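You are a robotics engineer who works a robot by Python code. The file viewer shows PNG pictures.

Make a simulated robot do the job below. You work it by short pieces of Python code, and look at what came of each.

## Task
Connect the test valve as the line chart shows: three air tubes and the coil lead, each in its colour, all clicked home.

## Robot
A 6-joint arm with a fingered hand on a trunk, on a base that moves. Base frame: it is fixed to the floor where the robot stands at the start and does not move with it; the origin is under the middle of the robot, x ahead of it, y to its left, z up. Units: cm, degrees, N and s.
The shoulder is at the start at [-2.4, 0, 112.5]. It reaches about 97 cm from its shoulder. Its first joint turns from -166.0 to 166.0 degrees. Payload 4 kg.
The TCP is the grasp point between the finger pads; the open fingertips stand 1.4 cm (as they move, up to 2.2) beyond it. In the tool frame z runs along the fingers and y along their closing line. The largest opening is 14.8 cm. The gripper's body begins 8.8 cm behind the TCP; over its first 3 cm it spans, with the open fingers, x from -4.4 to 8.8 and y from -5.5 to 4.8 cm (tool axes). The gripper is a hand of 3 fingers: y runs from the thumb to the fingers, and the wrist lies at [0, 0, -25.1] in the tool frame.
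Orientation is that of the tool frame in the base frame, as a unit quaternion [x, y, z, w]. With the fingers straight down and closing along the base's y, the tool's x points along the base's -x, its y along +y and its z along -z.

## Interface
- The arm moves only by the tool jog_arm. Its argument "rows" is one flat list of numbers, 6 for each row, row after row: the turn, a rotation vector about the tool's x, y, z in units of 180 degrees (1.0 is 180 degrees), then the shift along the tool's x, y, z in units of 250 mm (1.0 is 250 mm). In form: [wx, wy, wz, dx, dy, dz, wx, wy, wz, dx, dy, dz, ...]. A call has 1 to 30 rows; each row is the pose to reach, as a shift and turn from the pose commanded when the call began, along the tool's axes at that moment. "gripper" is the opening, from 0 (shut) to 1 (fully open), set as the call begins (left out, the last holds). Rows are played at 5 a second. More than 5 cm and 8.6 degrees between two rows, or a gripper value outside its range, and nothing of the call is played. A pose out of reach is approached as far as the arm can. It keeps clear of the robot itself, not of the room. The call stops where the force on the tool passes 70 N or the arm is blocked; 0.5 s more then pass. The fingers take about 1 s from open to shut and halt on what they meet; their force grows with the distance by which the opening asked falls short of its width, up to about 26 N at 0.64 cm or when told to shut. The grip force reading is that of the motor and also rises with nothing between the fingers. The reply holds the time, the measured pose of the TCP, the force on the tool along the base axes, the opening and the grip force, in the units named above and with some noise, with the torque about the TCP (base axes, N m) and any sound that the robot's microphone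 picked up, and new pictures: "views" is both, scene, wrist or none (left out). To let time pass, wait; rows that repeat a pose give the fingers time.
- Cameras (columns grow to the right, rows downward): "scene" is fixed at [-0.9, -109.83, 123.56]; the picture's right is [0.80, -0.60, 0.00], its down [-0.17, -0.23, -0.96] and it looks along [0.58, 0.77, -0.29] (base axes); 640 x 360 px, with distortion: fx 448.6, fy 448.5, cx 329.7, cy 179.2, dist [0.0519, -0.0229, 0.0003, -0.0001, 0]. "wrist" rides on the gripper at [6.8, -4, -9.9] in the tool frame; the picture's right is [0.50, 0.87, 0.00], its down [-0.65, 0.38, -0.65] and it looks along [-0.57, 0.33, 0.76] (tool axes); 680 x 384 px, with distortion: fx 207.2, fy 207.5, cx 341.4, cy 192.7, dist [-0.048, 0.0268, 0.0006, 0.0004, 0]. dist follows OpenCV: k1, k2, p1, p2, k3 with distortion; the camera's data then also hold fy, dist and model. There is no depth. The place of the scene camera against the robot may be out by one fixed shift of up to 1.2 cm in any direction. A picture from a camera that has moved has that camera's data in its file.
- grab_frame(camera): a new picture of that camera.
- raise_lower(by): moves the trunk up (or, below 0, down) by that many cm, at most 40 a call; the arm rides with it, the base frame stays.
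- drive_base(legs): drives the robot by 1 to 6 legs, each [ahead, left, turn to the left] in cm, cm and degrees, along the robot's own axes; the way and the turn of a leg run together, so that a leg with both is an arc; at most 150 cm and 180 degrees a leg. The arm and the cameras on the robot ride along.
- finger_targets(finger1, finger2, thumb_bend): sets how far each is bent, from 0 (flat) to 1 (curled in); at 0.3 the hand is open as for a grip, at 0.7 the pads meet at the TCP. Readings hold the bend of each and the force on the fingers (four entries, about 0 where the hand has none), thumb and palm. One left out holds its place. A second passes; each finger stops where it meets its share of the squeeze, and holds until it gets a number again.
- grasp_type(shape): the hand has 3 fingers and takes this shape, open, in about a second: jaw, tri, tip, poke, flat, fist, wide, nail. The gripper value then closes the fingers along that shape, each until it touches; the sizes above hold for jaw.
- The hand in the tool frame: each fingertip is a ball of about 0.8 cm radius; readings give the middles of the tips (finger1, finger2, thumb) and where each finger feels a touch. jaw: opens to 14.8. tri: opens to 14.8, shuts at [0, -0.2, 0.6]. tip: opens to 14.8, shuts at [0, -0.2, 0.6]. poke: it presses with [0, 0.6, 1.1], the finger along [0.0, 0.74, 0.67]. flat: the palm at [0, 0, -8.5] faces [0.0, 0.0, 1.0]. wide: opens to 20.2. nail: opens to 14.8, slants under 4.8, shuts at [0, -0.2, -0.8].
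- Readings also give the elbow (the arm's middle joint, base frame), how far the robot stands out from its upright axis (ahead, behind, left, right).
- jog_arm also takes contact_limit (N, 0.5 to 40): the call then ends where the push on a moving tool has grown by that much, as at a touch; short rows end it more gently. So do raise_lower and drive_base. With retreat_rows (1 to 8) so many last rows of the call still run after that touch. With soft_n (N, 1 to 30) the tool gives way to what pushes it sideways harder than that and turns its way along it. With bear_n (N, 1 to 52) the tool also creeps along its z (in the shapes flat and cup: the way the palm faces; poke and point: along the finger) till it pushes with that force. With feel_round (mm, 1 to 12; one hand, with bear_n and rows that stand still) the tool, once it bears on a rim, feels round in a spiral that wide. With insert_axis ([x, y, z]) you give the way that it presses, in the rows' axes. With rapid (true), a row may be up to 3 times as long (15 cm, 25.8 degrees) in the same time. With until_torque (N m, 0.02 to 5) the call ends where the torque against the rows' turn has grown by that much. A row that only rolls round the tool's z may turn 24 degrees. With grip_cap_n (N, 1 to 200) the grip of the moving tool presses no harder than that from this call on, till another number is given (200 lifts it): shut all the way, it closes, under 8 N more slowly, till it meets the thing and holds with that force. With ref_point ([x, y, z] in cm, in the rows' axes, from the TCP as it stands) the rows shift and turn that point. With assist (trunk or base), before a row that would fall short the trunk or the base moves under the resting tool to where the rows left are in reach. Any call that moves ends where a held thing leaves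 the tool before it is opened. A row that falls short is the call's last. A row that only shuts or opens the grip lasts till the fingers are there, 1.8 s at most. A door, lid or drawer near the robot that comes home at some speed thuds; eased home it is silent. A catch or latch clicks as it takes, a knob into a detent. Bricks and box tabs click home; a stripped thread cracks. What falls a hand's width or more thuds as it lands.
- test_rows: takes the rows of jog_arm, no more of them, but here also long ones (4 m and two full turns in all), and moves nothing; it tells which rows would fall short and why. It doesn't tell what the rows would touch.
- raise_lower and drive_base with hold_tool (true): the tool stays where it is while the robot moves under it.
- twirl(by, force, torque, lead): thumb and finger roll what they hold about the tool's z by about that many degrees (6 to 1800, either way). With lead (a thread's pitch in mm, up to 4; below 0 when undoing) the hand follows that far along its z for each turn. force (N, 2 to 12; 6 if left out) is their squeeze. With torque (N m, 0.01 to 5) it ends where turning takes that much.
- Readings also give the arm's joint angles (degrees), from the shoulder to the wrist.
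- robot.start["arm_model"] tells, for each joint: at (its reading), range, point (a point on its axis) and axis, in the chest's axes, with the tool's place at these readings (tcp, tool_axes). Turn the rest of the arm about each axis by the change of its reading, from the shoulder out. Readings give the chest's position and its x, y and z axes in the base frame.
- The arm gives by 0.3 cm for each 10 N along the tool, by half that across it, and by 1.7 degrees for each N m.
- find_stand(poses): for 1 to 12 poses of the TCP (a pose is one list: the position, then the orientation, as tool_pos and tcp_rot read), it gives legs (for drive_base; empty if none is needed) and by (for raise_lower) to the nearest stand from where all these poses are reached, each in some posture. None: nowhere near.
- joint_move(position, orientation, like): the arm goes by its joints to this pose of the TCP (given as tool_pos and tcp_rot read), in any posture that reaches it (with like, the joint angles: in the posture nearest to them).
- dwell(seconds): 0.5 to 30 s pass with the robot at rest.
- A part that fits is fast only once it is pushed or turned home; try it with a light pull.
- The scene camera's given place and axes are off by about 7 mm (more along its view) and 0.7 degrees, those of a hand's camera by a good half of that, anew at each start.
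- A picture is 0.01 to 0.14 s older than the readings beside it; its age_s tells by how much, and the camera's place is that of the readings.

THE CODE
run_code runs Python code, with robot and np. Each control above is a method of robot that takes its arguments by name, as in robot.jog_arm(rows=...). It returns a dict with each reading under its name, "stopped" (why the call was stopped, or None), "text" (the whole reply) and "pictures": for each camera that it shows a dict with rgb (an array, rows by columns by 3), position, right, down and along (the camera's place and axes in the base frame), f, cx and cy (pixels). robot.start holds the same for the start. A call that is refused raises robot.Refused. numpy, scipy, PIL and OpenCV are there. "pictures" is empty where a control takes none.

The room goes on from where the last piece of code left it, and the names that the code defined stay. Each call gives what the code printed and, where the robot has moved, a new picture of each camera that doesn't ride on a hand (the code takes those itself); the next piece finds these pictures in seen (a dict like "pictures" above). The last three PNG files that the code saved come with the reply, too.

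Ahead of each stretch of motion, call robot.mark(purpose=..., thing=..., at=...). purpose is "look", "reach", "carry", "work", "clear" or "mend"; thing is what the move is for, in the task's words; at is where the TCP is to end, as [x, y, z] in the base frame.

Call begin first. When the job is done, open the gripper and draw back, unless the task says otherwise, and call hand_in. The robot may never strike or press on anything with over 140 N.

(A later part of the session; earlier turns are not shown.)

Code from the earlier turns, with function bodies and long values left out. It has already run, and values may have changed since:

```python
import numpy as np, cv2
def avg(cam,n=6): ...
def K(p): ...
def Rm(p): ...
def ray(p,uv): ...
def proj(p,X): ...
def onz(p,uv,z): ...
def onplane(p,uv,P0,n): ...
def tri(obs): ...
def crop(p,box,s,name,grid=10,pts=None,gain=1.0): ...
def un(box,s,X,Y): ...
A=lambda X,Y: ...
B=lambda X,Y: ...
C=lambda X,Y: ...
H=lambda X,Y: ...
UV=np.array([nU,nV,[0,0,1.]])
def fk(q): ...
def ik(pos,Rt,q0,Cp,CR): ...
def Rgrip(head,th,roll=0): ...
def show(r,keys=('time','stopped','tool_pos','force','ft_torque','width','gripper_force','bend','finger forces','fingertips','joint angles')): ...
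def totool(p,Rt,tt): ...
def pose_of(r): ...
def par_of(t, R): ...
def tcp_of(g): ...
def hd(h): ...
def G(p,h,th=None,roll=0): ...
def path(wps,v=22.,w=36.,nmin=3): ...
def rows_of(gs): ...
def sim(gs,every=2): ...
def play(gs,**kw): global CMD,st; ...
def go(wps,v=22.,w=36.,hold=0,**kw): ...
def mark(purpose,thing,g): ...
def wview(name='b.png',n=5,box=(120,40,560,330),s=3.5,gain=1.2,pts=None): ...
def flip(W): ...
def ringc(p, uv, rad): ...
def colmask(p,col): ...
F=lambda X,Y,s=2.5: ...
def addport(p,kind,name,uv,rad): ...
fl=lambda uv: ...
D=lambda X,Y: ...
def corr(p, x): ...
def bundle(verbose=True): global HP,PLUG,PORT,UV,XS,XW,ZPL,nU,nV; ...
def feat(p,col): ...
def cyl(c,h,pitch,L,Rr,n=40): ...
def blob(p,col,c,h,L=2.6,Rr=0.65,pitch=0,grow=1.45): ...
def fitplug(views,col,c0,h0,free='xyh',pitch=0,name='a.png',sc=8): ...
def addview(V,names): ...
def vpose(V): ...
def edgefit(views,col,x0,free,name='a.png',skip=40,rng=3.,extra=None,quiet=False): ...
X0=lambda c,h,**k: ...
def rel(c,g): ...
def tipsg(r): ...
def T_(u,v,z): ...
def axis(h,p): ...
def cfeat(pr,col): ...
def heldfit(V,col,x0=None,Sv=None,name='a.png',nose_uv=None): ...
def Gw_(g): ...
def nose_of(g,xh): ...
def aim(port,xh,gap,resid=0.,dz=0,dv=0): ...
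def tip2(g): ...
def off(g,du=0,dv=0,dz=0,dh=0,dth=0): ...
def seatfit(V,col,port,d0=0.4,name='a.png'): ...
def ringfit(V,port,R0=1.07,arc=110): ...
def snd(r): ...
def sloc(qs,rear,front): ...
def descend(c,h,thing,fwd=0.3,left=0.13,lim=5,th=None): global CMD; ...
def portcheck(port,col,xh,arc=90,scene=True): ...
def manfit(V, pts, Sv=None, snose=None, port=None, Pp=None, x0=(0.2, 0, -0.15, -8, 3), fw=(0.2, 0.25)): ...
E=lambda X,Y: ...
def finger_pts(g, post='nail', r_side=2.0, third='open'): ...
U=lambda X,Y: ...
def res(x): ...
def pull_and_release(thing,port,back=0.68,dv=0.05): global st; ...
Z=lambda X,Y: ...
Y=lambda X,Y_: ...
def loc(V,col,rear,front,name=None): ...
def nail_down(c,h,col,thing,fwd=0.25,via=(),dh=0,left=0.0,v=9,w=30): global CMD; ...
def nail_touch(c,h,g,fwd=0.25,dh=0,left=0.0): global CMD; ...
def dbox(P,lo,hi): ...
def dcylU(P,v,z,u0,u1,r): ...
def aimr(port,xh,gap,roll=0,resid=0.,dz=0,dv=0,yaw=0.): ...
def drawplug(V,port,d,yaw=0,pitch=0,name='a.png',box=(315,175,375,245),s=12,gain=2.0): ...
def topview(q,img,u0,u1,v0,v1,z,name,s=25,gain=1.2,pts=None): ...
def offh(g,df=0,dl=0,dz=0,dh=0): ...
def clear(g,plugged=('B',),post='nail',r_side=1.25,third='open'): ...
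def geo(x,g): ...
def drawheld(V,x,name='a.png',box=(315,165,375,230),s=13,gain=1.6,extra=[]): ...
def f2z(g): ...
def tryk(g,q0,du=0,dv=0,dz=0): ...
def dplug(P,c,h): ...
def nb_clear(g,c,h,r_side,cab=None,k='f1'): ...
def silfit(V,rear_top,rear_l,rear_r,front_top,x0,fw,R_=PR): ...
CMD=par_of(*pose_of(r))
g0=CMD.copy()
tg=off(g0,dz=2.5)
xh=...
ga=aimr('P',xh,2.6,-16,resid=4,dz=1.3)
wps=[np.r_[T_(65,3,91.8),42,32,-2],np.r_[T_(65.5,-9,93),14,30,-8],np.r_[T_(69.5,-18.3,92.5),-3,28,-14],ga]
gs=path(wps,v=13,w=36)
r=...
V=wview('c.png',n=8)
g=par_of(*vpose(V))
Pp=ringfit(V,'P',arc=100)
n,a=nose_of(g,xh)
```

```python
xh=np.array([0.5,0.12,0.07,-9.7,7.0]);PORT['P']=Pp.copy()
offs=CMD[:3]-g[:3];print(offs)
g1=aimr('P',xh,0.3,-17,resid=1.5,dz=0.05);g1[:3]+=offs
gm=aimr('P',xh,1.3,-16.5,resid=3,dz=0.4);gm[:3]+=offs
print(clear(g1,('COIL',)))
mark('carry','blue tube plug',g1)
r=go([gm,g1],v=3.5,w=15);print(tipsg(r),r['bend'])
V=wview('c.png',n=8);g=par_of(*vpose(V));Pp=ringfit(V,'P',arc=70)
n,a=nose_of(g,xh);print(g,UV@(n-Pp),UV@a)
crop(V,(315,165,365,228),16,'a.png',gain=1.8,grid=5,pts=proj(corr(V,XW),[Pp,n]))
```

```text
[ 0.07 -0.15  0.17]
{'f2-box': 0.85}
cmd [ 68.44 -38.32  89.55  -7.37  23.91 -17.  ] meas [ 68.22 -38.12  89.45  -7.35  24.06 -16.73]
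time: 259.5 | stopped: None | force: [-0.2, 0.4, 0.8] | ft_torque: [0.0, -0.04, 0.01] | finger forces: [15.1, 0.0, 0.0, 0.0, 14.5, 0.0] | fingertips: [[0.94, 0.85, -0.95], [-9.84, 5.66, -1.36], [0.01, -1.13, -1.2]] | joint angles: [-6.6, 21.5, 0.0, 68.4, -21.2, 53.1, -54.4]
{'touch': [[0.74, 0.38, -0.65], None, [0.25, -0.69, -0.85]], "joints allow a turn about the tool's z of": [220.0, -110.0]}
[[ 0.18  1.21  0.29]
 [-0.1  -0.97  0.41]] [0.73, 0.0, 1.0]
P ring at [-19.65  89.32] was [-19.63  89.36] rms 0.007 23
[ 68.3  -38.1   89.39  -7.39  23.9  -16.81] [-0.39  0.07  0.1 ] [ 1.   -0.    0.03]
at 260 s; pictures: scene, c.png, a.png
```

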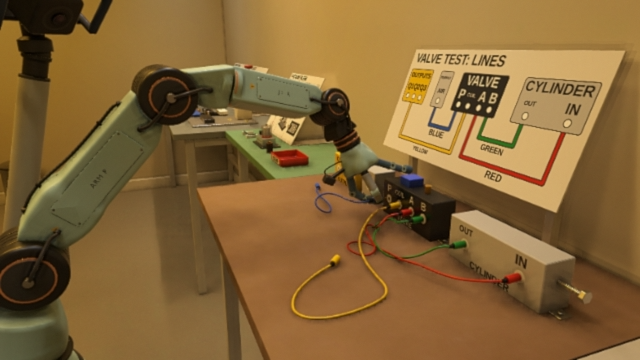

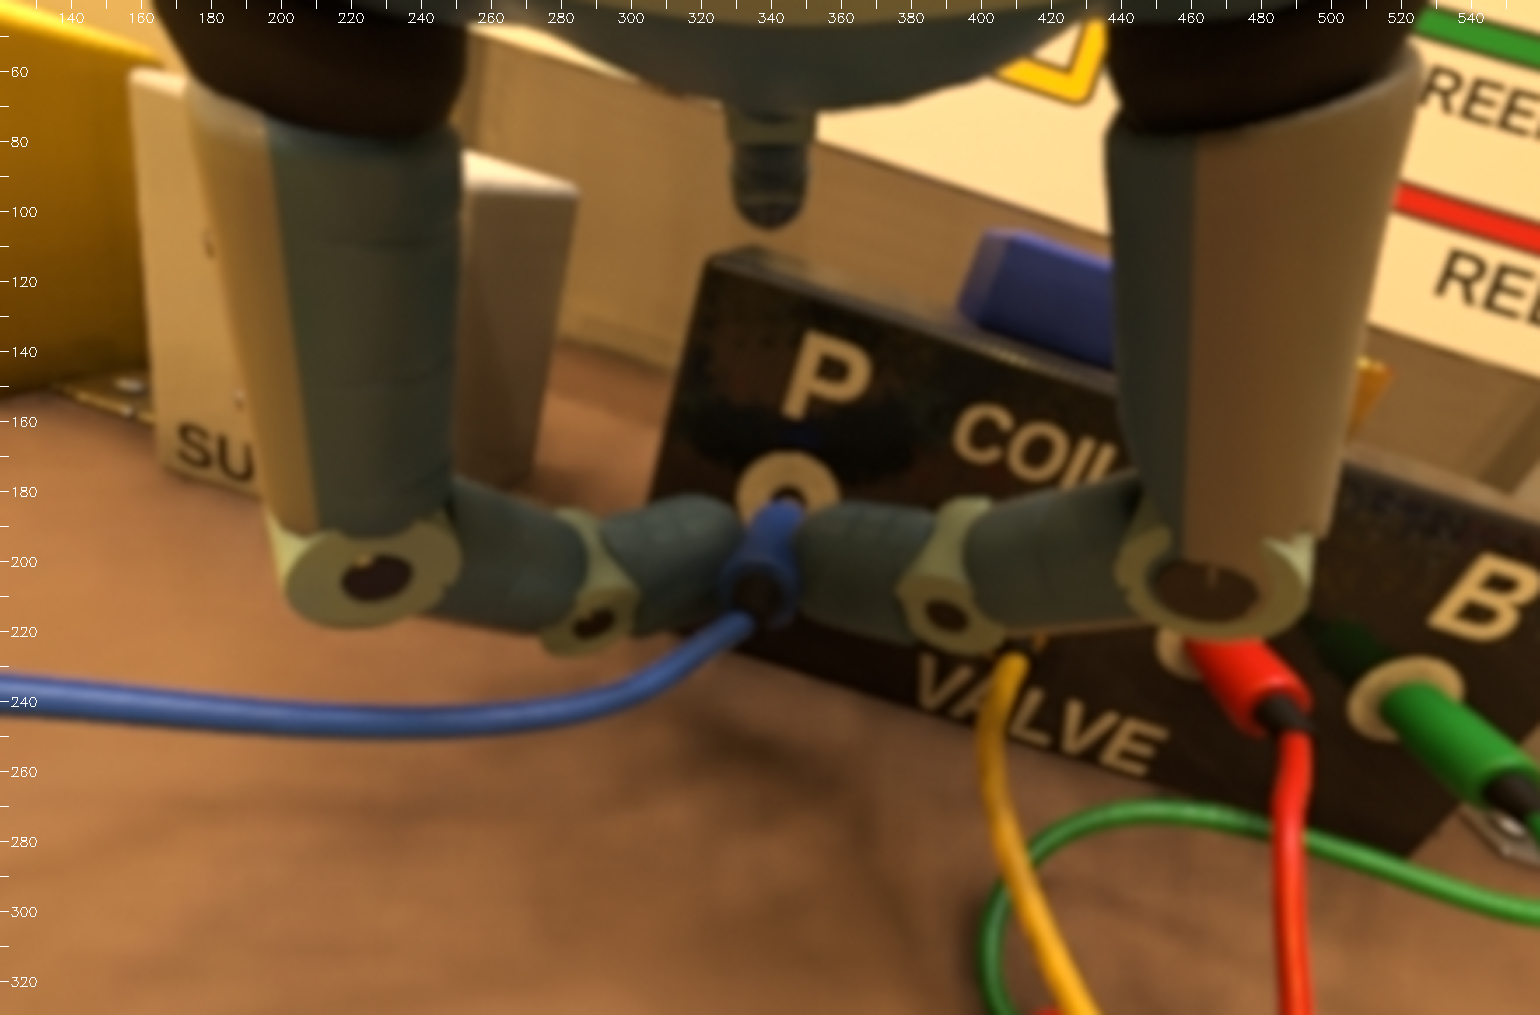

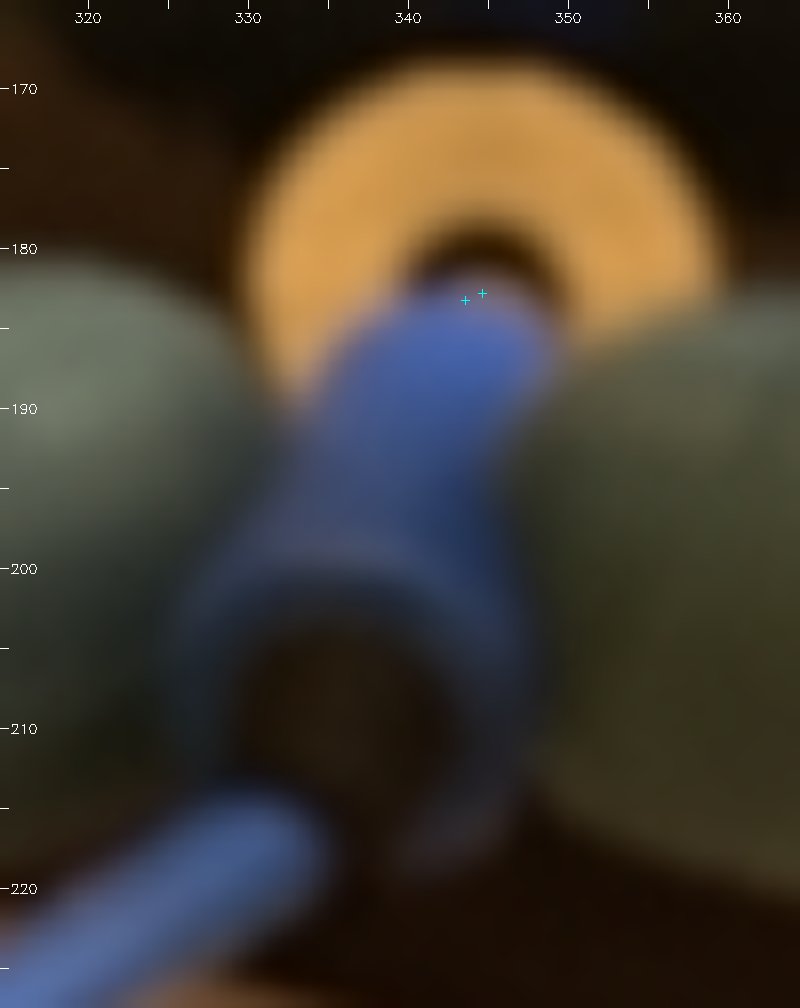

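```python
g0=CMD.copy()
seq=[(0.15,0.0,-0.02,0),(0.4,0.01,-0.03,0),(0.68,0.02,-0.02,0),(0.95,0.05,0.02,-1.2),(1.2,0.1,0.05,-3),(1.45,0.16,0.05,-5),(1.7,0.23,0.03,-7),(1.92,0.3,0.01,-8.7),(2.12,0.34,0,-9.7),(2.3,0.36,0,-10),(2.42,0.36,0,-10)]
gs=[off(g0,*s) for s in seq]
print([clear(g_-np.r_[CMD[:3]-g[:3],0,0,0],('COIL',)) for g_ in gs[::2]])
mark('work','blue tube plug into valve port P',gs[-1])
r=play(gs,contact_limit=19);print(snd(r),'F uvz',UV@np.array(r['force']));print(tipsg(r))
V=wview('c.png');g=par_of(*vpose(V));Pp=ringfit(V,'P',arc=60);PORT['P']=Pp;print(g,UV@(g[:3]-Pp))
drawplug(V,'P',0.0,gain=2.2)
```

```text
[{'f2-box': 0.66}, {'th-COIL': 0.8, 'f2-box': 0.87}, {'th-COIL': 0.88}, {'f1-box': 0.85, 'th-box': 0.84}, {'f1-box': 0.38, 'th-box': 0.47}, {'f1-box': 0.08, 'th-box': 0.18}]
cmd [ 70.87 -38.57  89.55 -17.37  23.91 -17.  ] meas [ 70.31 -38.31  89.57 -17.47  23.89 -16.72]
time: 262.1 | stopped: None | force: [-14.1, 1.7, 0.3] | ft_torque: [0.02, -0.04, -0.02] | finger forces: [13.5, 0.0, 0.0, 0.1, 16.3, 0.0] | fingertips: [[1.23, 0.54, -0.92], [-9.84, 5.66, -1.36], [-0.07, -1.32, -1.0]] | joint angles: [-8.3, 28.6, 0.0, 55.9, -24.8, 62.5, -44.3]
{'touch': [[1.16, -0.12, -0.57], None, [0.37, -0.81, -0.6]], "joints allow a turn about the tool's z of": [210.0, -120.0]}
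[] F uvz [-14.08  -1.89   0.3 ]
[[-0.14  1.08  0.05]
 [-0.02 -1.18  0.22]]
P ring at [-19.74  89.37] was [-19.63  89.36] rms 0.008 20
[ 70.22 -38.37  89.66 -17.53  23.78 -16.79] [-1.49  0.19  0.28]
at 262 s; pictures: scene, c.png, a.png
```

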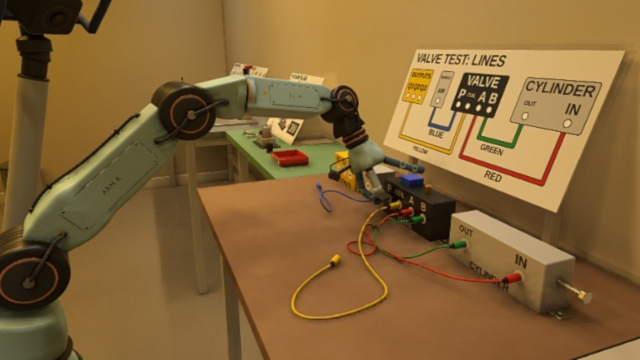

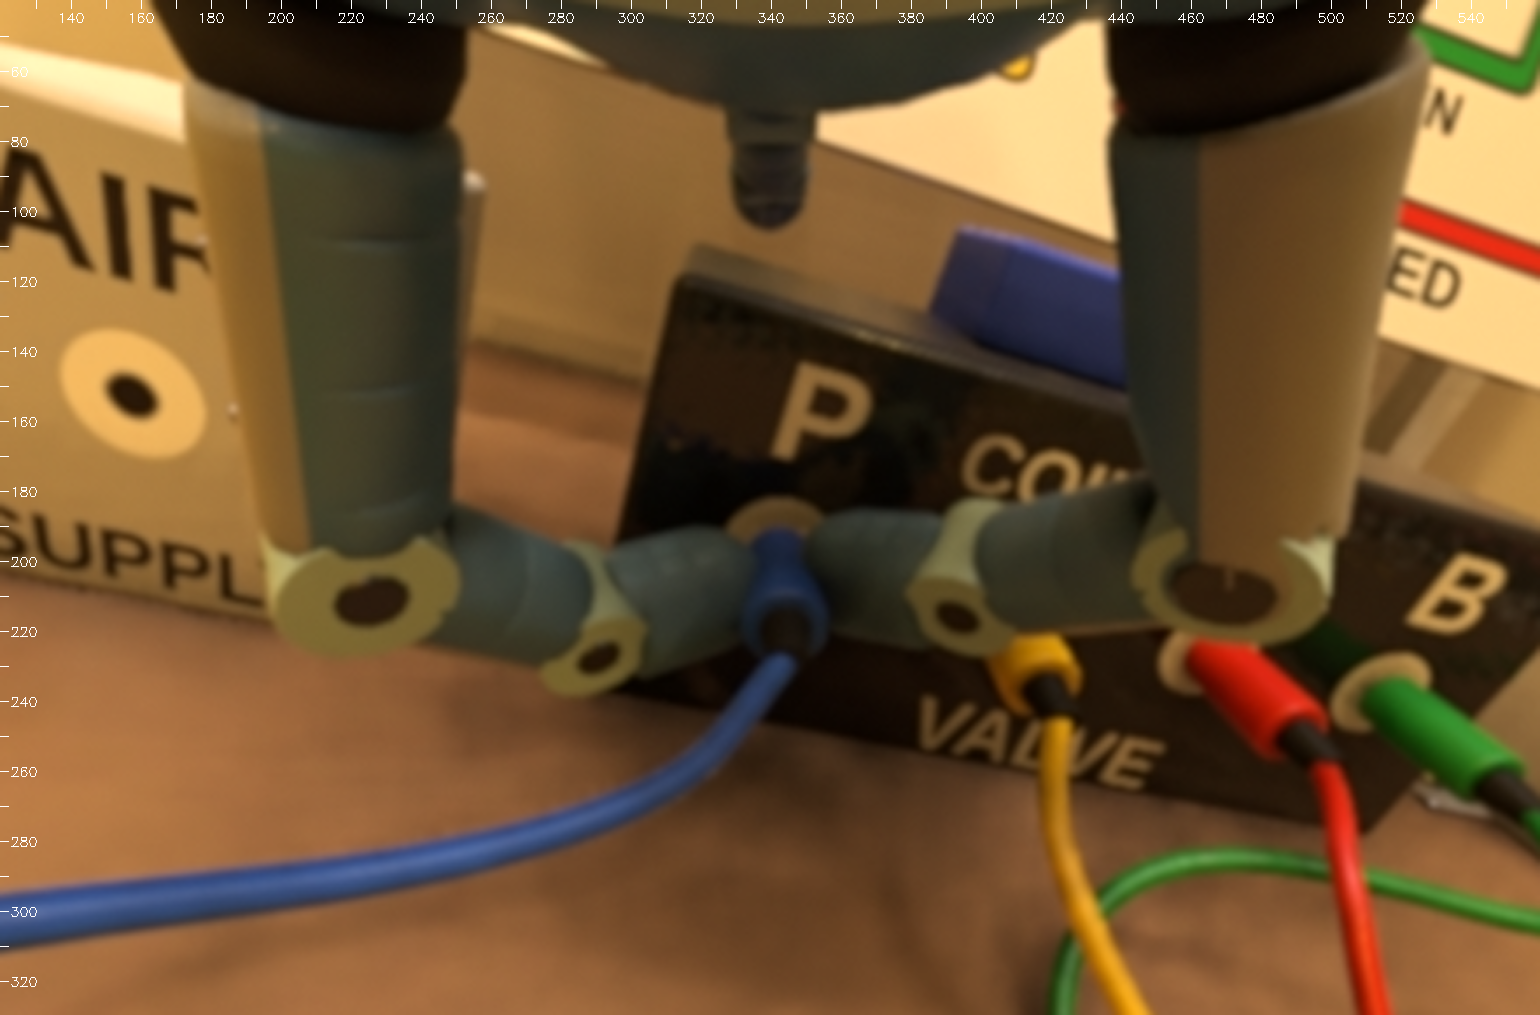

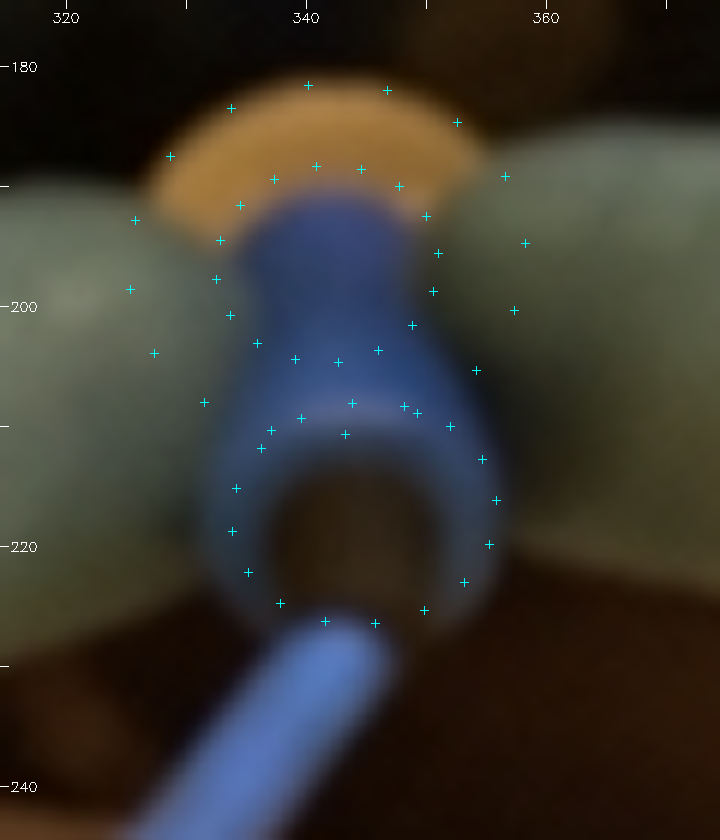

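```python
g0=CMD.copy()
seq=[(0.14,-0.02,-0.02,-0.3),(0.28,-0.04,-0.03,-0.6),(0.4,-0.04,-0.03,-1),(0.5,-0.04,-0.03,-1)]
gs=[off(g0,*s) for s in seq]
r=play(gs,contact_limit=9);print(snd(r),'F uvz',UV@np.array(r['force']));print(tipsg(r))
V=wview('c.png');g=par_of(*vpose(V));Pp=ringfit(V,'P',arc=60);PORT['P']=Pp;print(g,UV@(g[:3]-Pp))
drawplug(V,'P',0.0,gain=2.2)
```

```text
cmd [ 71.35 -38.74  89.52 -18.37  23.91 -17.  ] meas [ 70.94 -38.53  89.55 -18.6   23.52 -17.  ]
time: 263.3 | stopped: None | force: [-14.5, 0.9, -1.9] | ft_torque: [-0.02, -0.03, -0.05] | finger forces: [13.9, 0.0, 0.0, 0.0, 15.5, 0.0] | fingertips: [[1.5, 0.45, -0.92], [-9.84, 5.66, -1.36], [0.01, -1.3, -0.88]] | joint angles: [-8.3, 30.6, 0.0, 52.1, -24.9, 64.7, -43.9]
{'touch': [[1.19, -0.24, -0.65], None, [0.45, -1.01, -0.44]], "joints allow a turn about the tool's z of": [210.0, -120.0], 'heard': 'snap'}
['heard: snap'] F uvz [-14.26  -2.76  -1.9 ]
[[-0.38  1.14 -0.1 ]
 [-0.01 -1.12  0.09]]
P ring at [-19.7   89.41] was [-19.74  89.37] rms 0.084 18
[ 71.02 -38.57  89.6  -18.65  23.53 -16.86] [-0.66  0.16  0.19]
at 263 s; pictures: scene, c.png, a.png
```

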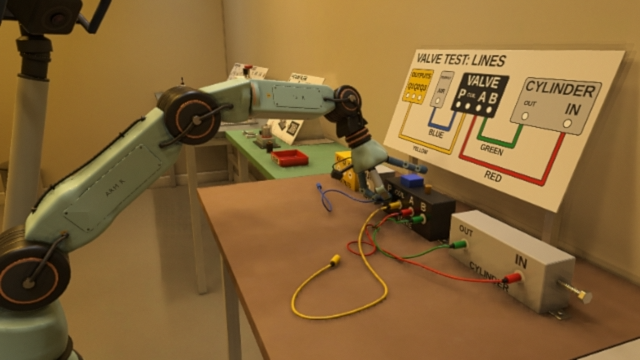

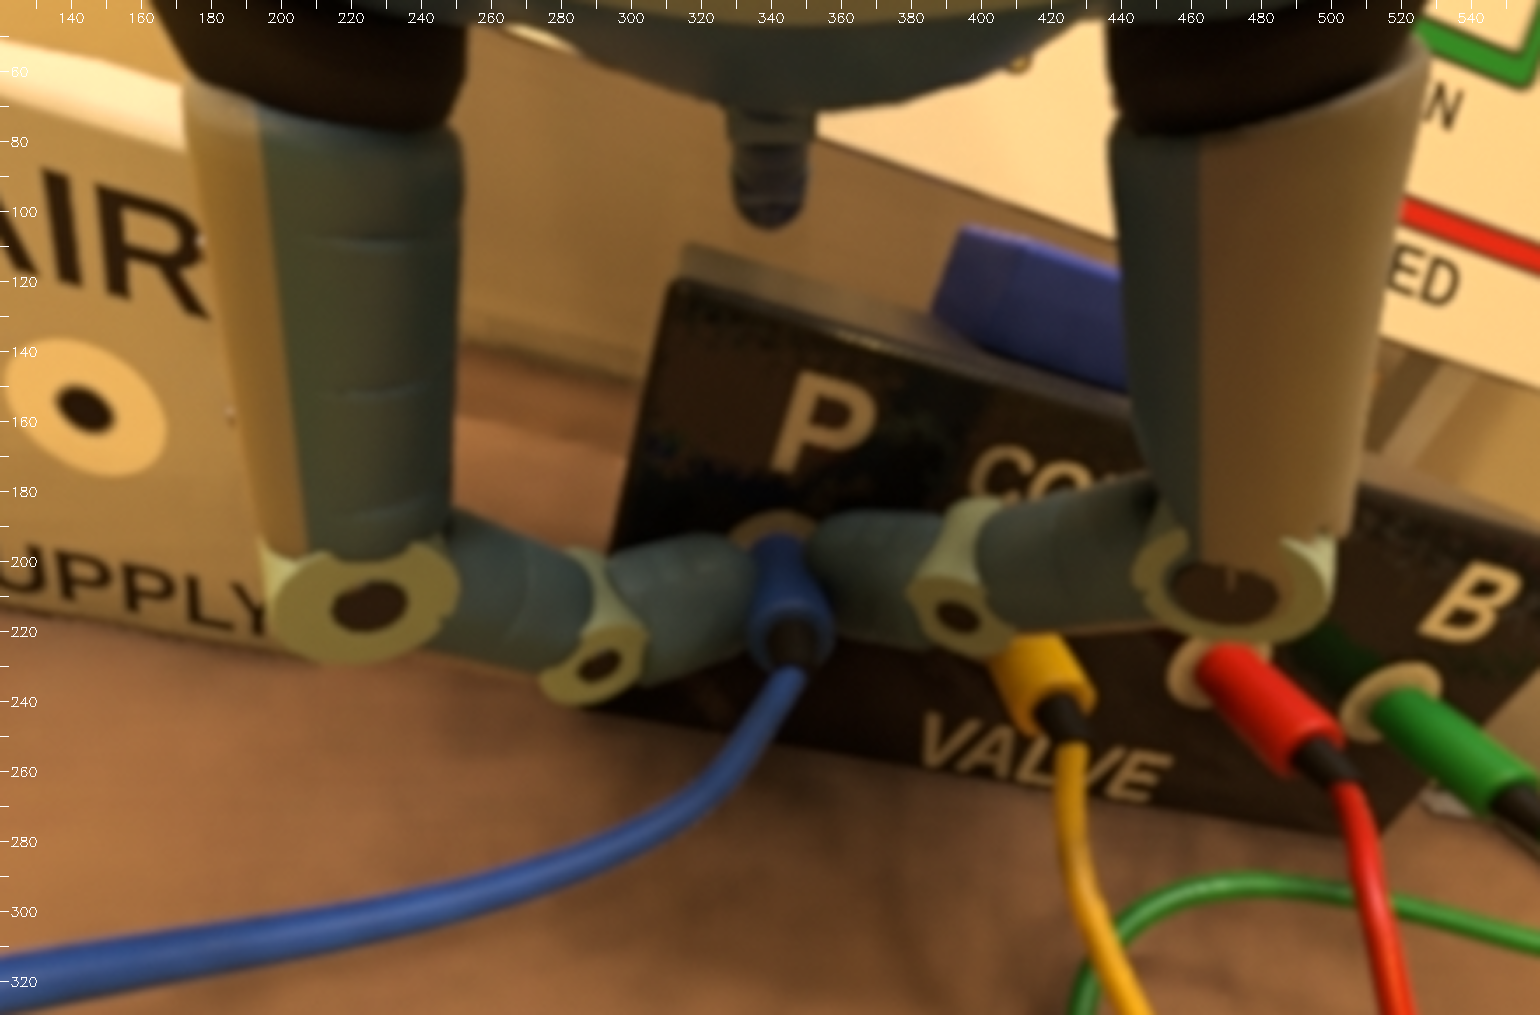

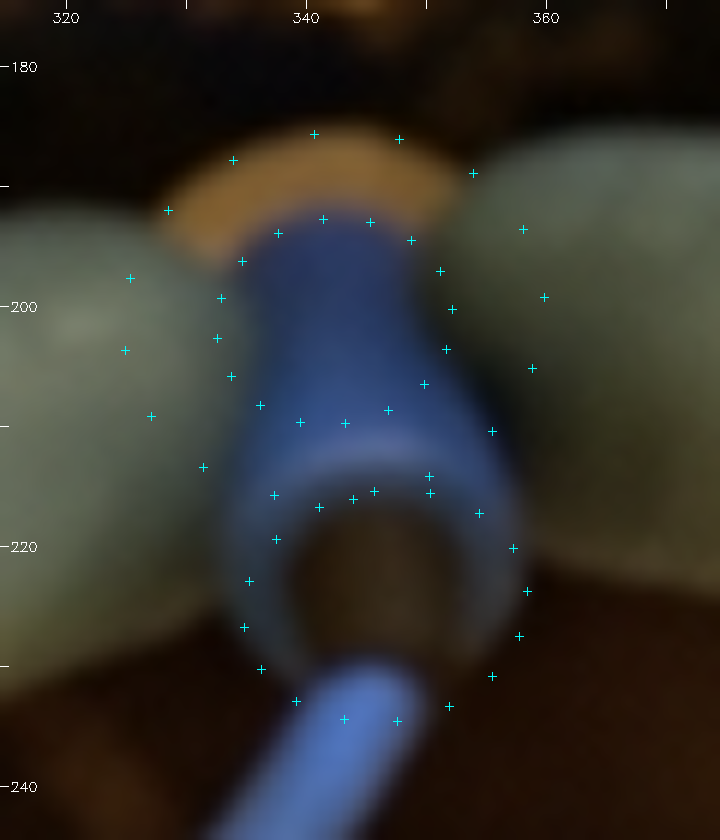

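```python
g0=CMD.copy();gs=[off(g0,-0.95*f,-0.15*f,-0.05*f) for f in (0.35,0.65,0.85,1,1)]
mark('work','blue tube plug in port P, light pull',gs[-1]);r=play(gs);print(snd(r),'pull F uvz',UV@np.array(r['force']),r['bend'])
mark('clear','blue tube plug in port P',off(g0,-6,0,4))
r=robot.finger_targets(finger1=0.6,thumb_bend=0.65);st=r;show(r,('time','bend','finger forces','fingertips','force'))
if r['bend'][0]>0.66:
    r=robot.finger_targets(finger1=0.6);st=r;show(r,('time','bend','finger forces','fingertips','force'))
V=wview('c.png',box=(0,60,680,384),s=2.2);g=par_of(*vpose(V));Pp=ringfit(V,'P',arc=90);PORT['P']=Pp;print(g,UV@(g[:3]-Pp))
drawplug(V,'P',0.0,gain=2.2)
S=avg('scene',12);qs=corr(S,XS);crop(S,(295,165,400,225),12,'b.png',gain=1.3)
```

```text
cmd [ 70.39 -38.65  89.47 -18.37  23.91 -17.  ] meas [ 70.55 -38.38  89.46 -18.42  23.99 -16.87]
time: 264.3 | stopped: None | force: [7.2, -3.2, 0.2] | ft_torque: [0.01, 0.01, 0.07] | finger forces: [14.5, 0.0, 0.0, 0.1, 16.6, 0.0] | fingertips: [[1.15, 0.72, -0.86], [-9.84, 5.66, -1.36], [-0.06, -1.08, -1.02]] | joint angles: [-8.2, 28.8, 0.0, 55.6, -25.2, 62.8, -43.3]
{'touch': [[1.01, 0.21, -0.56], None, [0.48, -0.64, -0.57]], "joints allow a turn about the tool's z of": [210.0, -130.0]}
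[] pull F uvz [ 7.77 -1.29  0.2 ] [0.72, 0.0, 0.98]
time: 265.6 | bend: [0.67, 0.0, 0.64] | finger forces: [0.1, 0.0, 0.0, 0.0, 0.1, 0.0] | fingertips: [[1.73, 1.02, -0.16], [-9.68, 5.64, -1.29], [-0.06, -2.03, 0.73]] | force: [-0.6, -0.1, 0.2]
{'mean force': [1.55, -0.33, 0.52]}
time: 266.5 | bend: [0.6, 0.0, 0.66] | finger forces: [0.0, 0.0, 0.0, 0.0, 0.0, 0.0] | fingertips: [[2.31, 1.32, 0.54], [-9.68, 5.64, -1.29], [-0.01, -1.68, 0.73]] | force: [1.2, 0.4, 0.0]
{'mean force': [0.03, 0.15, 0.16]}
P ring at [-19.56  89.3 ] was [-19.7   89.41] rms 0.006 23
[ 70.26 -38.35  89.39 -18.43  23.6  -16.91] [-1.45  0.04  0.09]
at 267 s; pictures: scene, c.png, a.png, b.png
```

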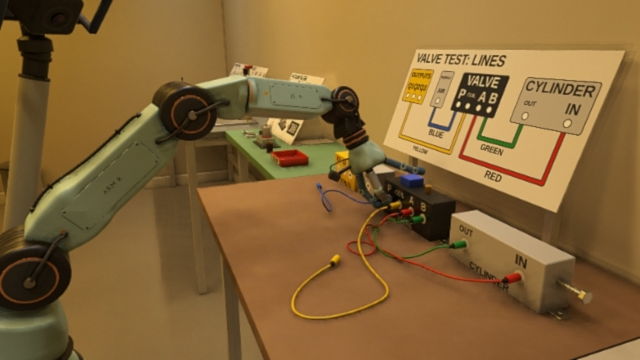

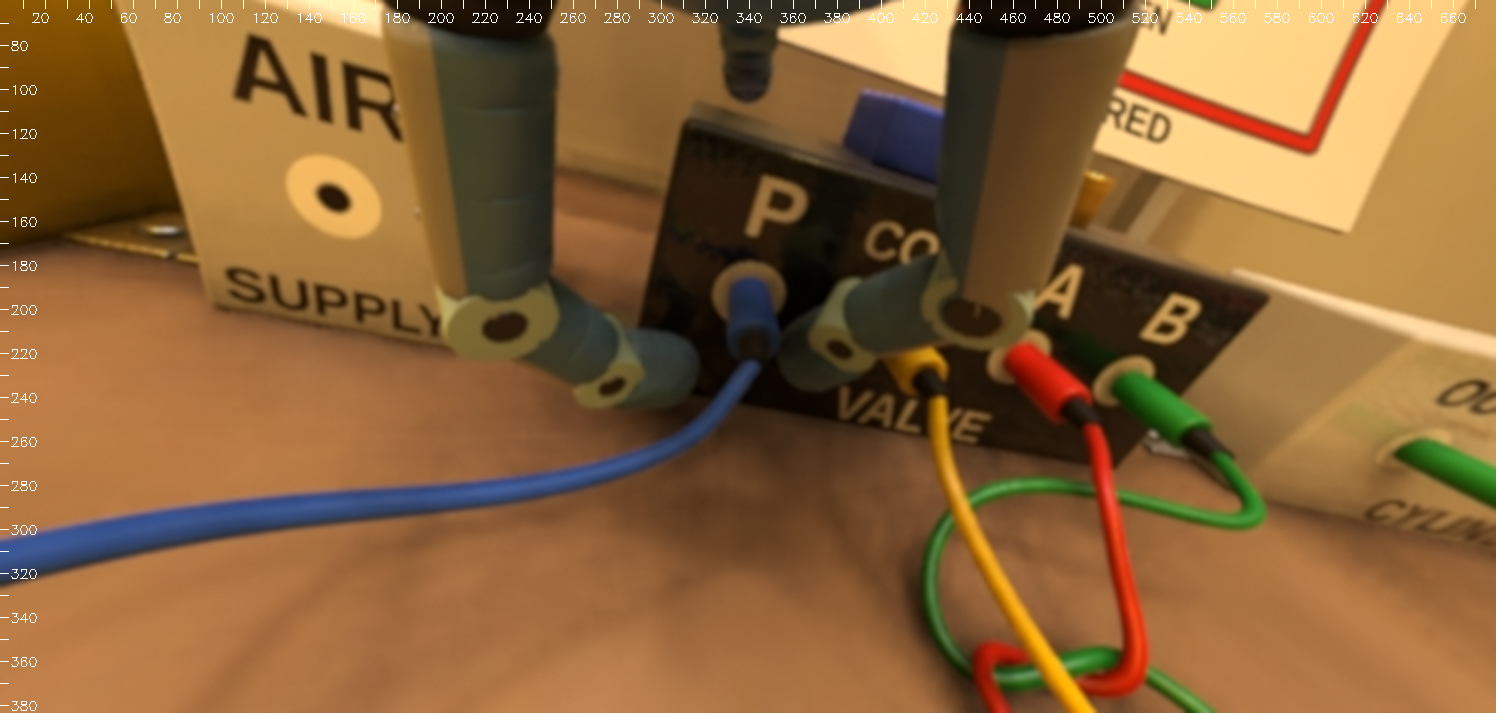

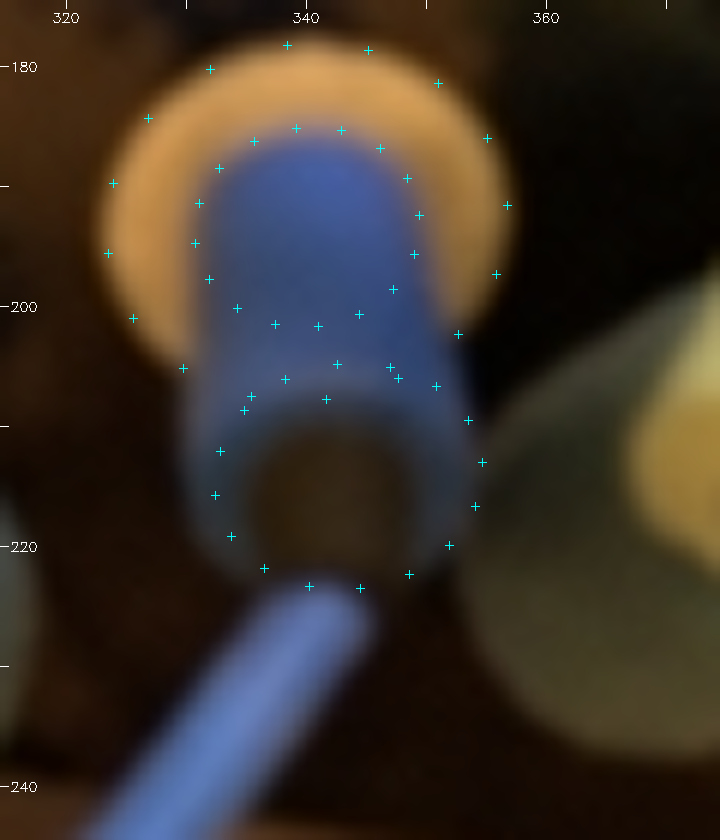

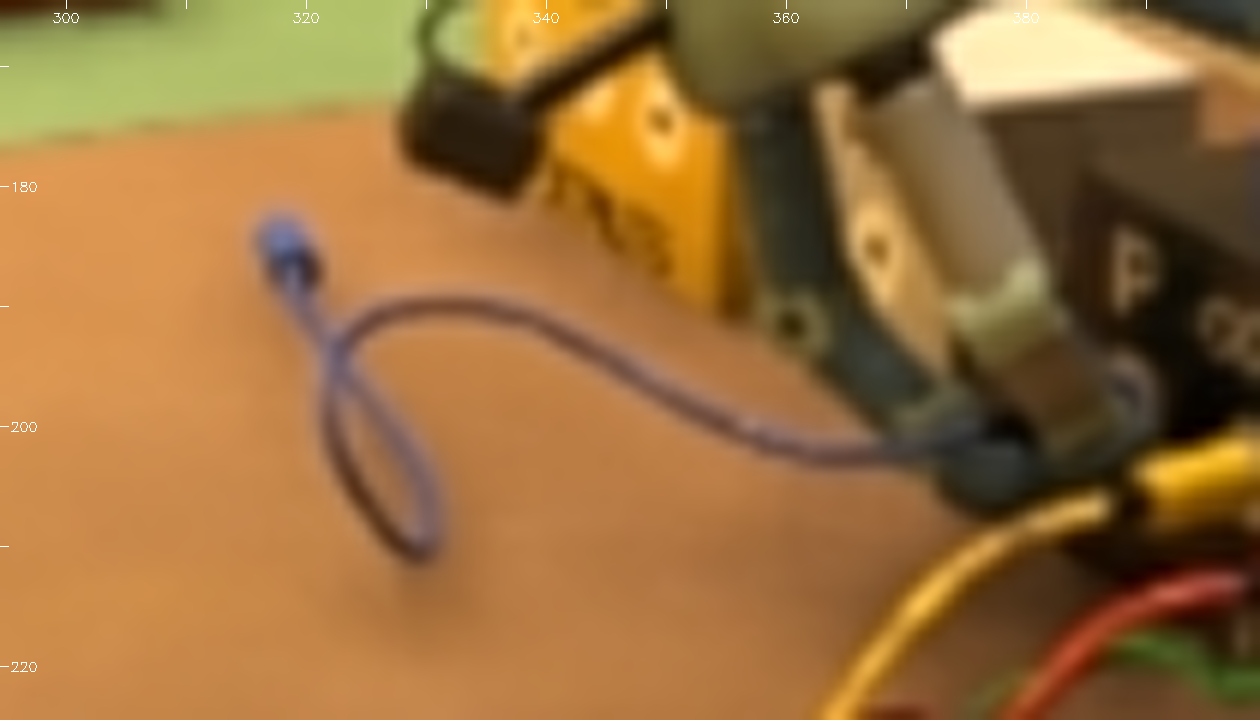

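```python
c,h=sloc(qs,(318.8,186.3),(317.4,183.9));print(c,h,UV@c)
c=T_(71.3,7.2,85.71);h=73.;hb=70.
hov=G(c-0.9*hd(hb),hb);hov[2]=89.8
wps=[off(CMD,-0.5,0.45,2.3),np.r_[T_(73.5,-16,94.2),0,29,-8],np.r_[T_(71.8,-4,94.5),36,31,0],np.r_[T_(71.2,4.5,92.5),63,32,0],hov]
gs=path(wps,v=15,w=40);print(len(gs));sim(gs,3);k=7
print([clear(g_,('P','COIL'),'std',2.2) for g_ in gs[:k]],UV@gs[k-1][:3],gs[k-1][3])
r=play(gs[:k])
mark('reach','second blue tube plug',hov);r=play(gs[k:],gripper=2.3/14.8);show(r,('width','bend','shape'))
V=wview('c.png',box=(160,100,520,384),s=4)
```

```text
[ 70.66 -11.41  85.71] 64.12917085689304 [71.27  6.65 85.71]
17
0 [ 70.4 -38.6  89.7 -18.4  23.9 -17. ] [ -8.  29.   0.  55. -25.  63. -44.] 0.0
3 [ 68.2 -36.1  93.6 -10.6  26.5 -12.8] [ -8.  19.   0.  66. -18.  56. -52.] 0.0
6 [ 67.3 -30.8  94.4  10.2  29.8  -4.7] [ -5.  13.   0.  74.   5.  49. -83.] 0.0
9 [ 68.3 -23.1  94.5  32.3  30.8  -0.1] [  -8.   17.    0.   67.   20.   58. -106.] 0.0
12 [ 69.6 -15.8  93.5  54.9  31.8   0. ] [ -12.   25.    0.   56.   25.   69. -123.] 0.0
15 [ 70.5 -11.8  90.   69.7  32.    0. ] [ -14.   34.    0.   46.   27.   76. -134.] 0.0
16 [ 70.5 -11.7  89.8  70.   32.    0. ] [ -15.   34.    0.   46.   27.   76. -134.] 0.0
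[{'f1-box': 0.18, 'f1-P': 0.58, 'th-box': 0.43, 'th-COIL': -0.03, 'th-COILt': 0.61}, {'f1-box': 0.36, 'f1-P': 0.04, 'th-box': 0.6, 'th-COIL': 0.82}, {}, {}, {}, {}, {}] [ 72.9  -12.97  94.35] 10.18293258636332
cmd [ 67.33 -30.82  94.35  10.18  29.82  -4.74] meas [ 67.31 -30.82  94.55  10.22  30.34  -4.29]
time: 268.5 | stopped: None | force: [0.0, -0.6, 0.3] | ft_torque: [0.0, 0.03, -0.03] | finger forces: [0.0, 0.1, 0.1, 0.0, 0.0, 0.1] | fingertips: [[2.31, 1.32, 0.54], [-9.68, 5.64, -1.29], [-0.01, -1.68, 0.73]] | joint angles: [-5.1, 13.2, 0.0, 73.7, 6.3, 49.4, -83.3]
{"joints allow a turn about the tool's z of": [250.0, -90.0]}
cmd [ 70.52 -11.74  89.8   70.    32.     0.  ] meas [ 70.19 -11.64  89.85  69.87  32.33   0.18]
time: 270.9 | stopped: None | force: [-0.7, -0.2, -0.5] | ft_torque: [0.03, 0.0, 0.02] | finger forces: [0.0, 0.1, 0.0, 0.0, 0.1, 0.1] | fingertips: [[1.44, 0.79, -0.98], [-1.49, 0.94, -0.96], [-0.04, -1.78, -0.99]] | joint angles: [-14.5, 33.6, 0.0, 47.7, 27.8, 74.9, -134.6]
{"joints allow a turn about the tool's z of": [300.0, -30.0]}
width: 2.38 | bend: [0.72, 0.71, 0.57] | shape: nail
{"joints allow a turn about the tool's z of": [300.0, -30.0]}
at 271 s; pictures: scene, c.png
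```

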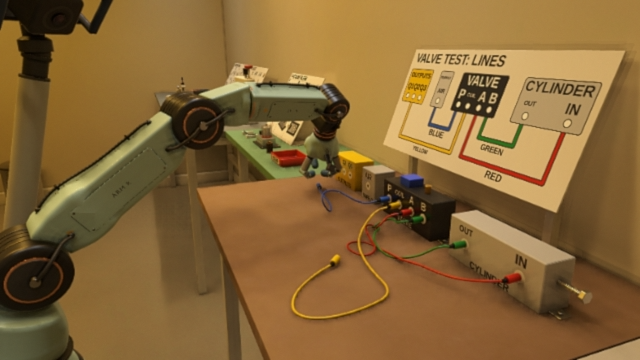

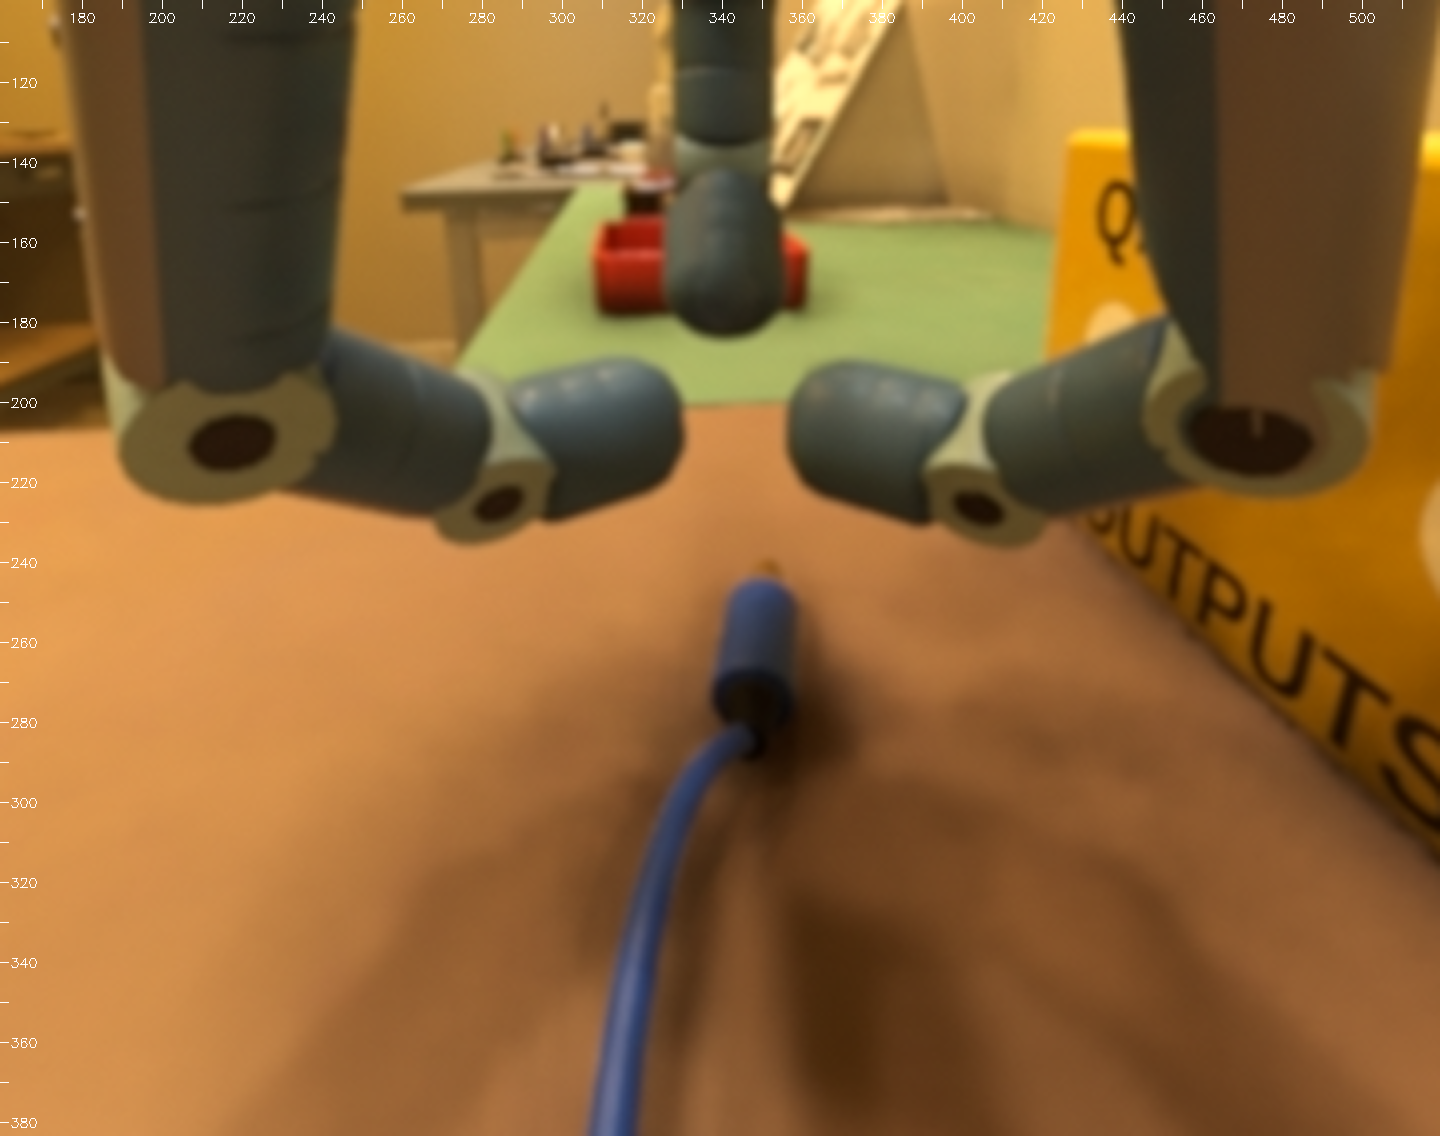

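```python
c,h=loc(V,'blue',(348,274),(350,250),name=None);g=par_of(*vpose(V));offs=CMD[:3]-g[:3];print(c,h,UV@c,offs)
tgt=G(c-0.55*hd(h),h+2);tgt[2]=86.1;print(clear(tgt,(),'nail',2.0,'nail'))
mark('reach','second blue tube plug',tgt)
up=tgt.copy();up[2]=87.6;up[:2]+=offs[:2]*0.6
r=go([up],v=4);print(tipsg(r))
V=wview(name='a.png',box=(220,150,460,300),s=5,gain=1.3)
c,h,x=edgefit([V],'blue',X0(c,h),'xyh',name=None);g=par_of(*vpose(V));print('plug rel',rel(c,g),h-g[3],CMD[:3]-g[:3])
```

```text
blue {'p': 0.0, 'L': 2.4, 'R': 0.6, 'x': 70.73, 'y': -11.38, 'z': 85.71, 'h': 63.75} rms 0.64 47
[ 70.73 -11.38  85.71] 63.753081770879106 [71.32  6.71 85.71] [ 0.28 -0.32 -0.  ]
{'f1-table': 0.03, 'th-table': 0.03}
cmd [ 70.65 -12.06  87.6   65.75  32.     0.  ] meas [ 70.53 -12.06  87.6   65.92  32.52   0.38]
time: 272.3 | stopped: None | force: [0.4, 0.3, 0.7] | ft_torque: [-0.03, 0.0, 0.01] | finger forces: [0.0, 0.0, 0.1, 0.1, 0.0, 0.1] | fingertips: [[1.73, 1.06, -0.85], [-1.68, 0.99, -0.75], [0.05, -1.91, -0.79]] | joint angles: [-14.3, 32.3, 0.0, 53.7, 28.1, 69.0, -133.5]
{"joints allow a turn about the tool's z of": [300.0, -40.0]}
[[-0.25  1.78 -0.1 ]
 [-0.25 -1.63 -0.17]]
blue {'p': 0.0, 'L': 2.4, 'R': 0.6, 'x': 70.9, 'y': -11.23, 'z': 85.71, 'h': 65.98} rms 0.4 41
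plug rel [ 0.64 -0.14 -1.99] 0.09042960356224228 [ 0.15 -0.31 -0.1 ]
at 272 s; pictures: scene, a.png
```

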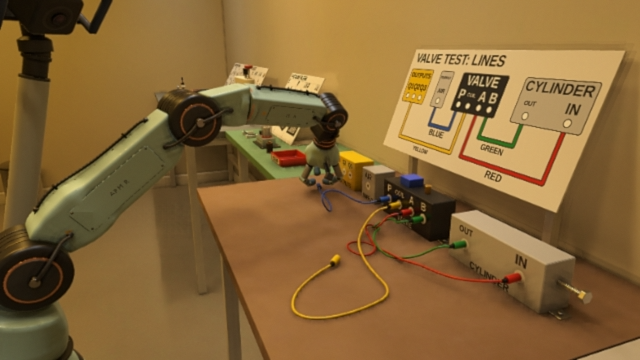

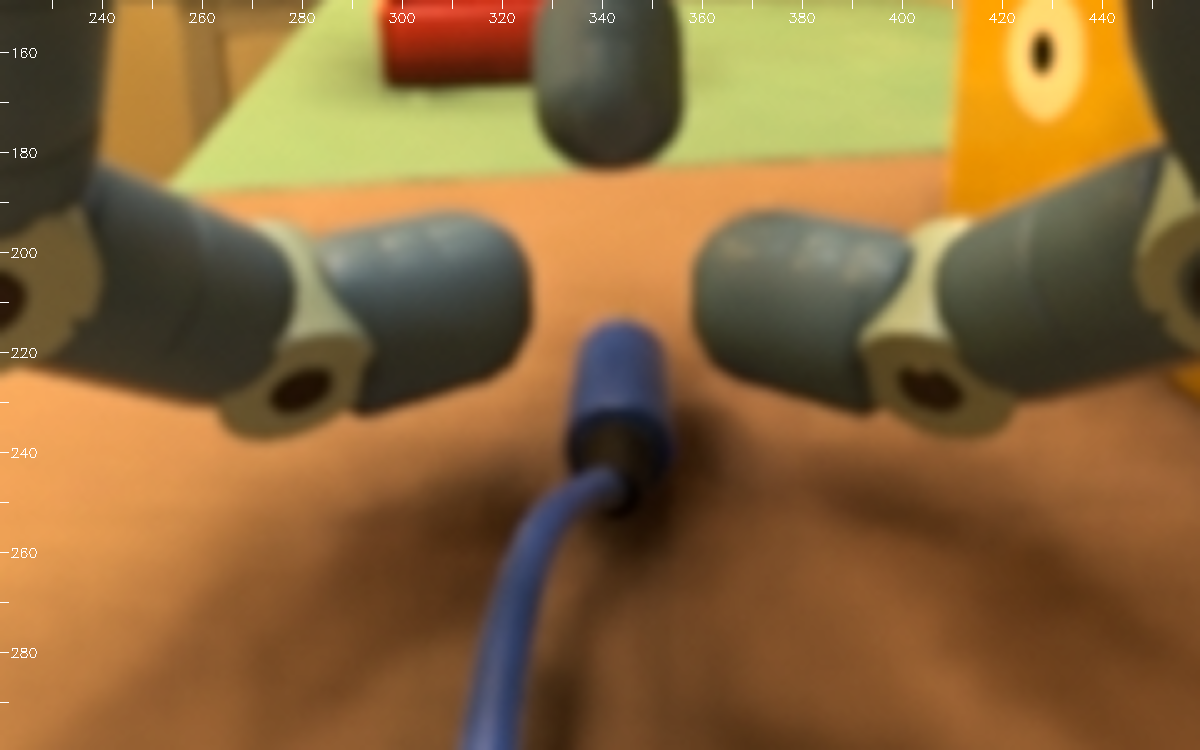

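```python
V,g=nail_touch(c,h,g,fwd=0.6,dh=0,left=0.03)
c_,h_,x=edgefit([V],'blue',X0(c,h),'xyh',name=None);e=rel(c_,g);print(e,h_-g[3],CMD)
if 0.3<e[0]<0.95 and abs(e[1])<0.25:
    g0=CMD.copy();zf=min(g0[2]-0.2,85.85);d=g0[2]-zf;df=float(np.clip(e[0]-0.6,-0.1,0.25))
    gs=[offh(g0,df*min(1,f*1.5),0,-d*f) for f in (0.4,0.68,0.88,1,1)]
    r=play(gs,gripper=0.8/14.8,grip_cap_n=15);show(r,('width','gripper_force','bend'));print(tipsg(r))
    V=wview('a.png',box=(250,150,450,270),s=6,gain=1.5);print(par_of(*vpose(V)))
```

```text
cmd [ 70.69 -11.79  85.7   65.98  32.     0.  ] meas [ 70.69 -12.    86.05  65.79  31.95  -0.22]
time: 274.4 | stopped: stopped in row 8: the force on the tool changed by as much as was asked; the commanded pose now lies on the row's line, as far along as the tool got | force: [-1.7, -0.1, 0.6] | ft_torque: [-0.03, -0.02, 0.01] | finger forces: [0.1, 0.1, 0.0, 0.0, 0.4, 0.0] | fingertips: [[1.61, 1.04, -0.79], [-1.68, 0.99, -0.75], [0.05, -1.91, -0.79]] | joint angles: [-14.5, 32.9, 0.0, 54.9, 27.6, 67.0, -134.2]
{'touch': [None, None, [0.44, -4.31, -0.69]], "joints allow a turn about the tool's z of": [300.0, -30.0], 'stopped in row 8': "the force on the tool changed by as much as was asked; the commanded pose now lies on the row's line, as far along as the tool got"}
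[None, None, [0.44, -4.31, -0.69]] [[-0.14  1.71 -0.1 ]
 [-0.25 -1.63 -0.17]]
[ 70.71 -11.98  86.16  65.88  31.82  -0.18] plug rel [ 0.77  0.13 -0.45]
blue {'p': 0.0, 'L': 2.4, 'R': 0.6, 'x': 70.97, 'y': -11.19, 'z': 85.71, 'h': 66.51} rms 0.58 39
[ 0.82  0.08 -0.45] 0.6362631020301563 [ 70.69 -12.    86.05  65.79  31.95  -0.22]
cmd [ 70.78 -11.8   85.85  65.79  31.95  -0.22] meas [ 70.74 -11.69  85.9   65.79  31.95  -0.22]
time: 275.9 | stopped: None | force: [0.1, -1.1, -0.4] | ft_torque: [0.02, -0.01, 0.0] | finger forces: [10.2, 8.7, 0.1, 0.0, 10.6, 0.1] | fingertips: [[1.19, 0.74, -0.93], [-0.97, 0.51, -1.03], [0.07, -1.47, -0.94]] | joint angles: [-14.7, 33.1, 0.0, 54.7, 27.6, 66.9, -134.0]
{'touch': [[0.91, 0.1, -0.29], [-0.47, 0.47, -0.39], [0.39, -0.86, -0.39]], "joints allow a turn about the tool's z of": [300.0, -30.0]}
width: 1.34 | gripper_force: 14.8 | bend: [0.72, 0.74, 0.6]
{'touch': [[0.91, 0.1, -0.29], [-0.47, 0.47, -0.39], [0.39, -0.86, -0.39]], "joints allow a turn about the tool's z of": [300.0, -30.0]}
[[-0.04  1.24  0.13]
 [-0.16 -1.24  0.07]]
[ 70.67 -11.59  85.96  65.79  31.74  -0.06]
at 276 s; pictures: scene, b.png, a.png
```

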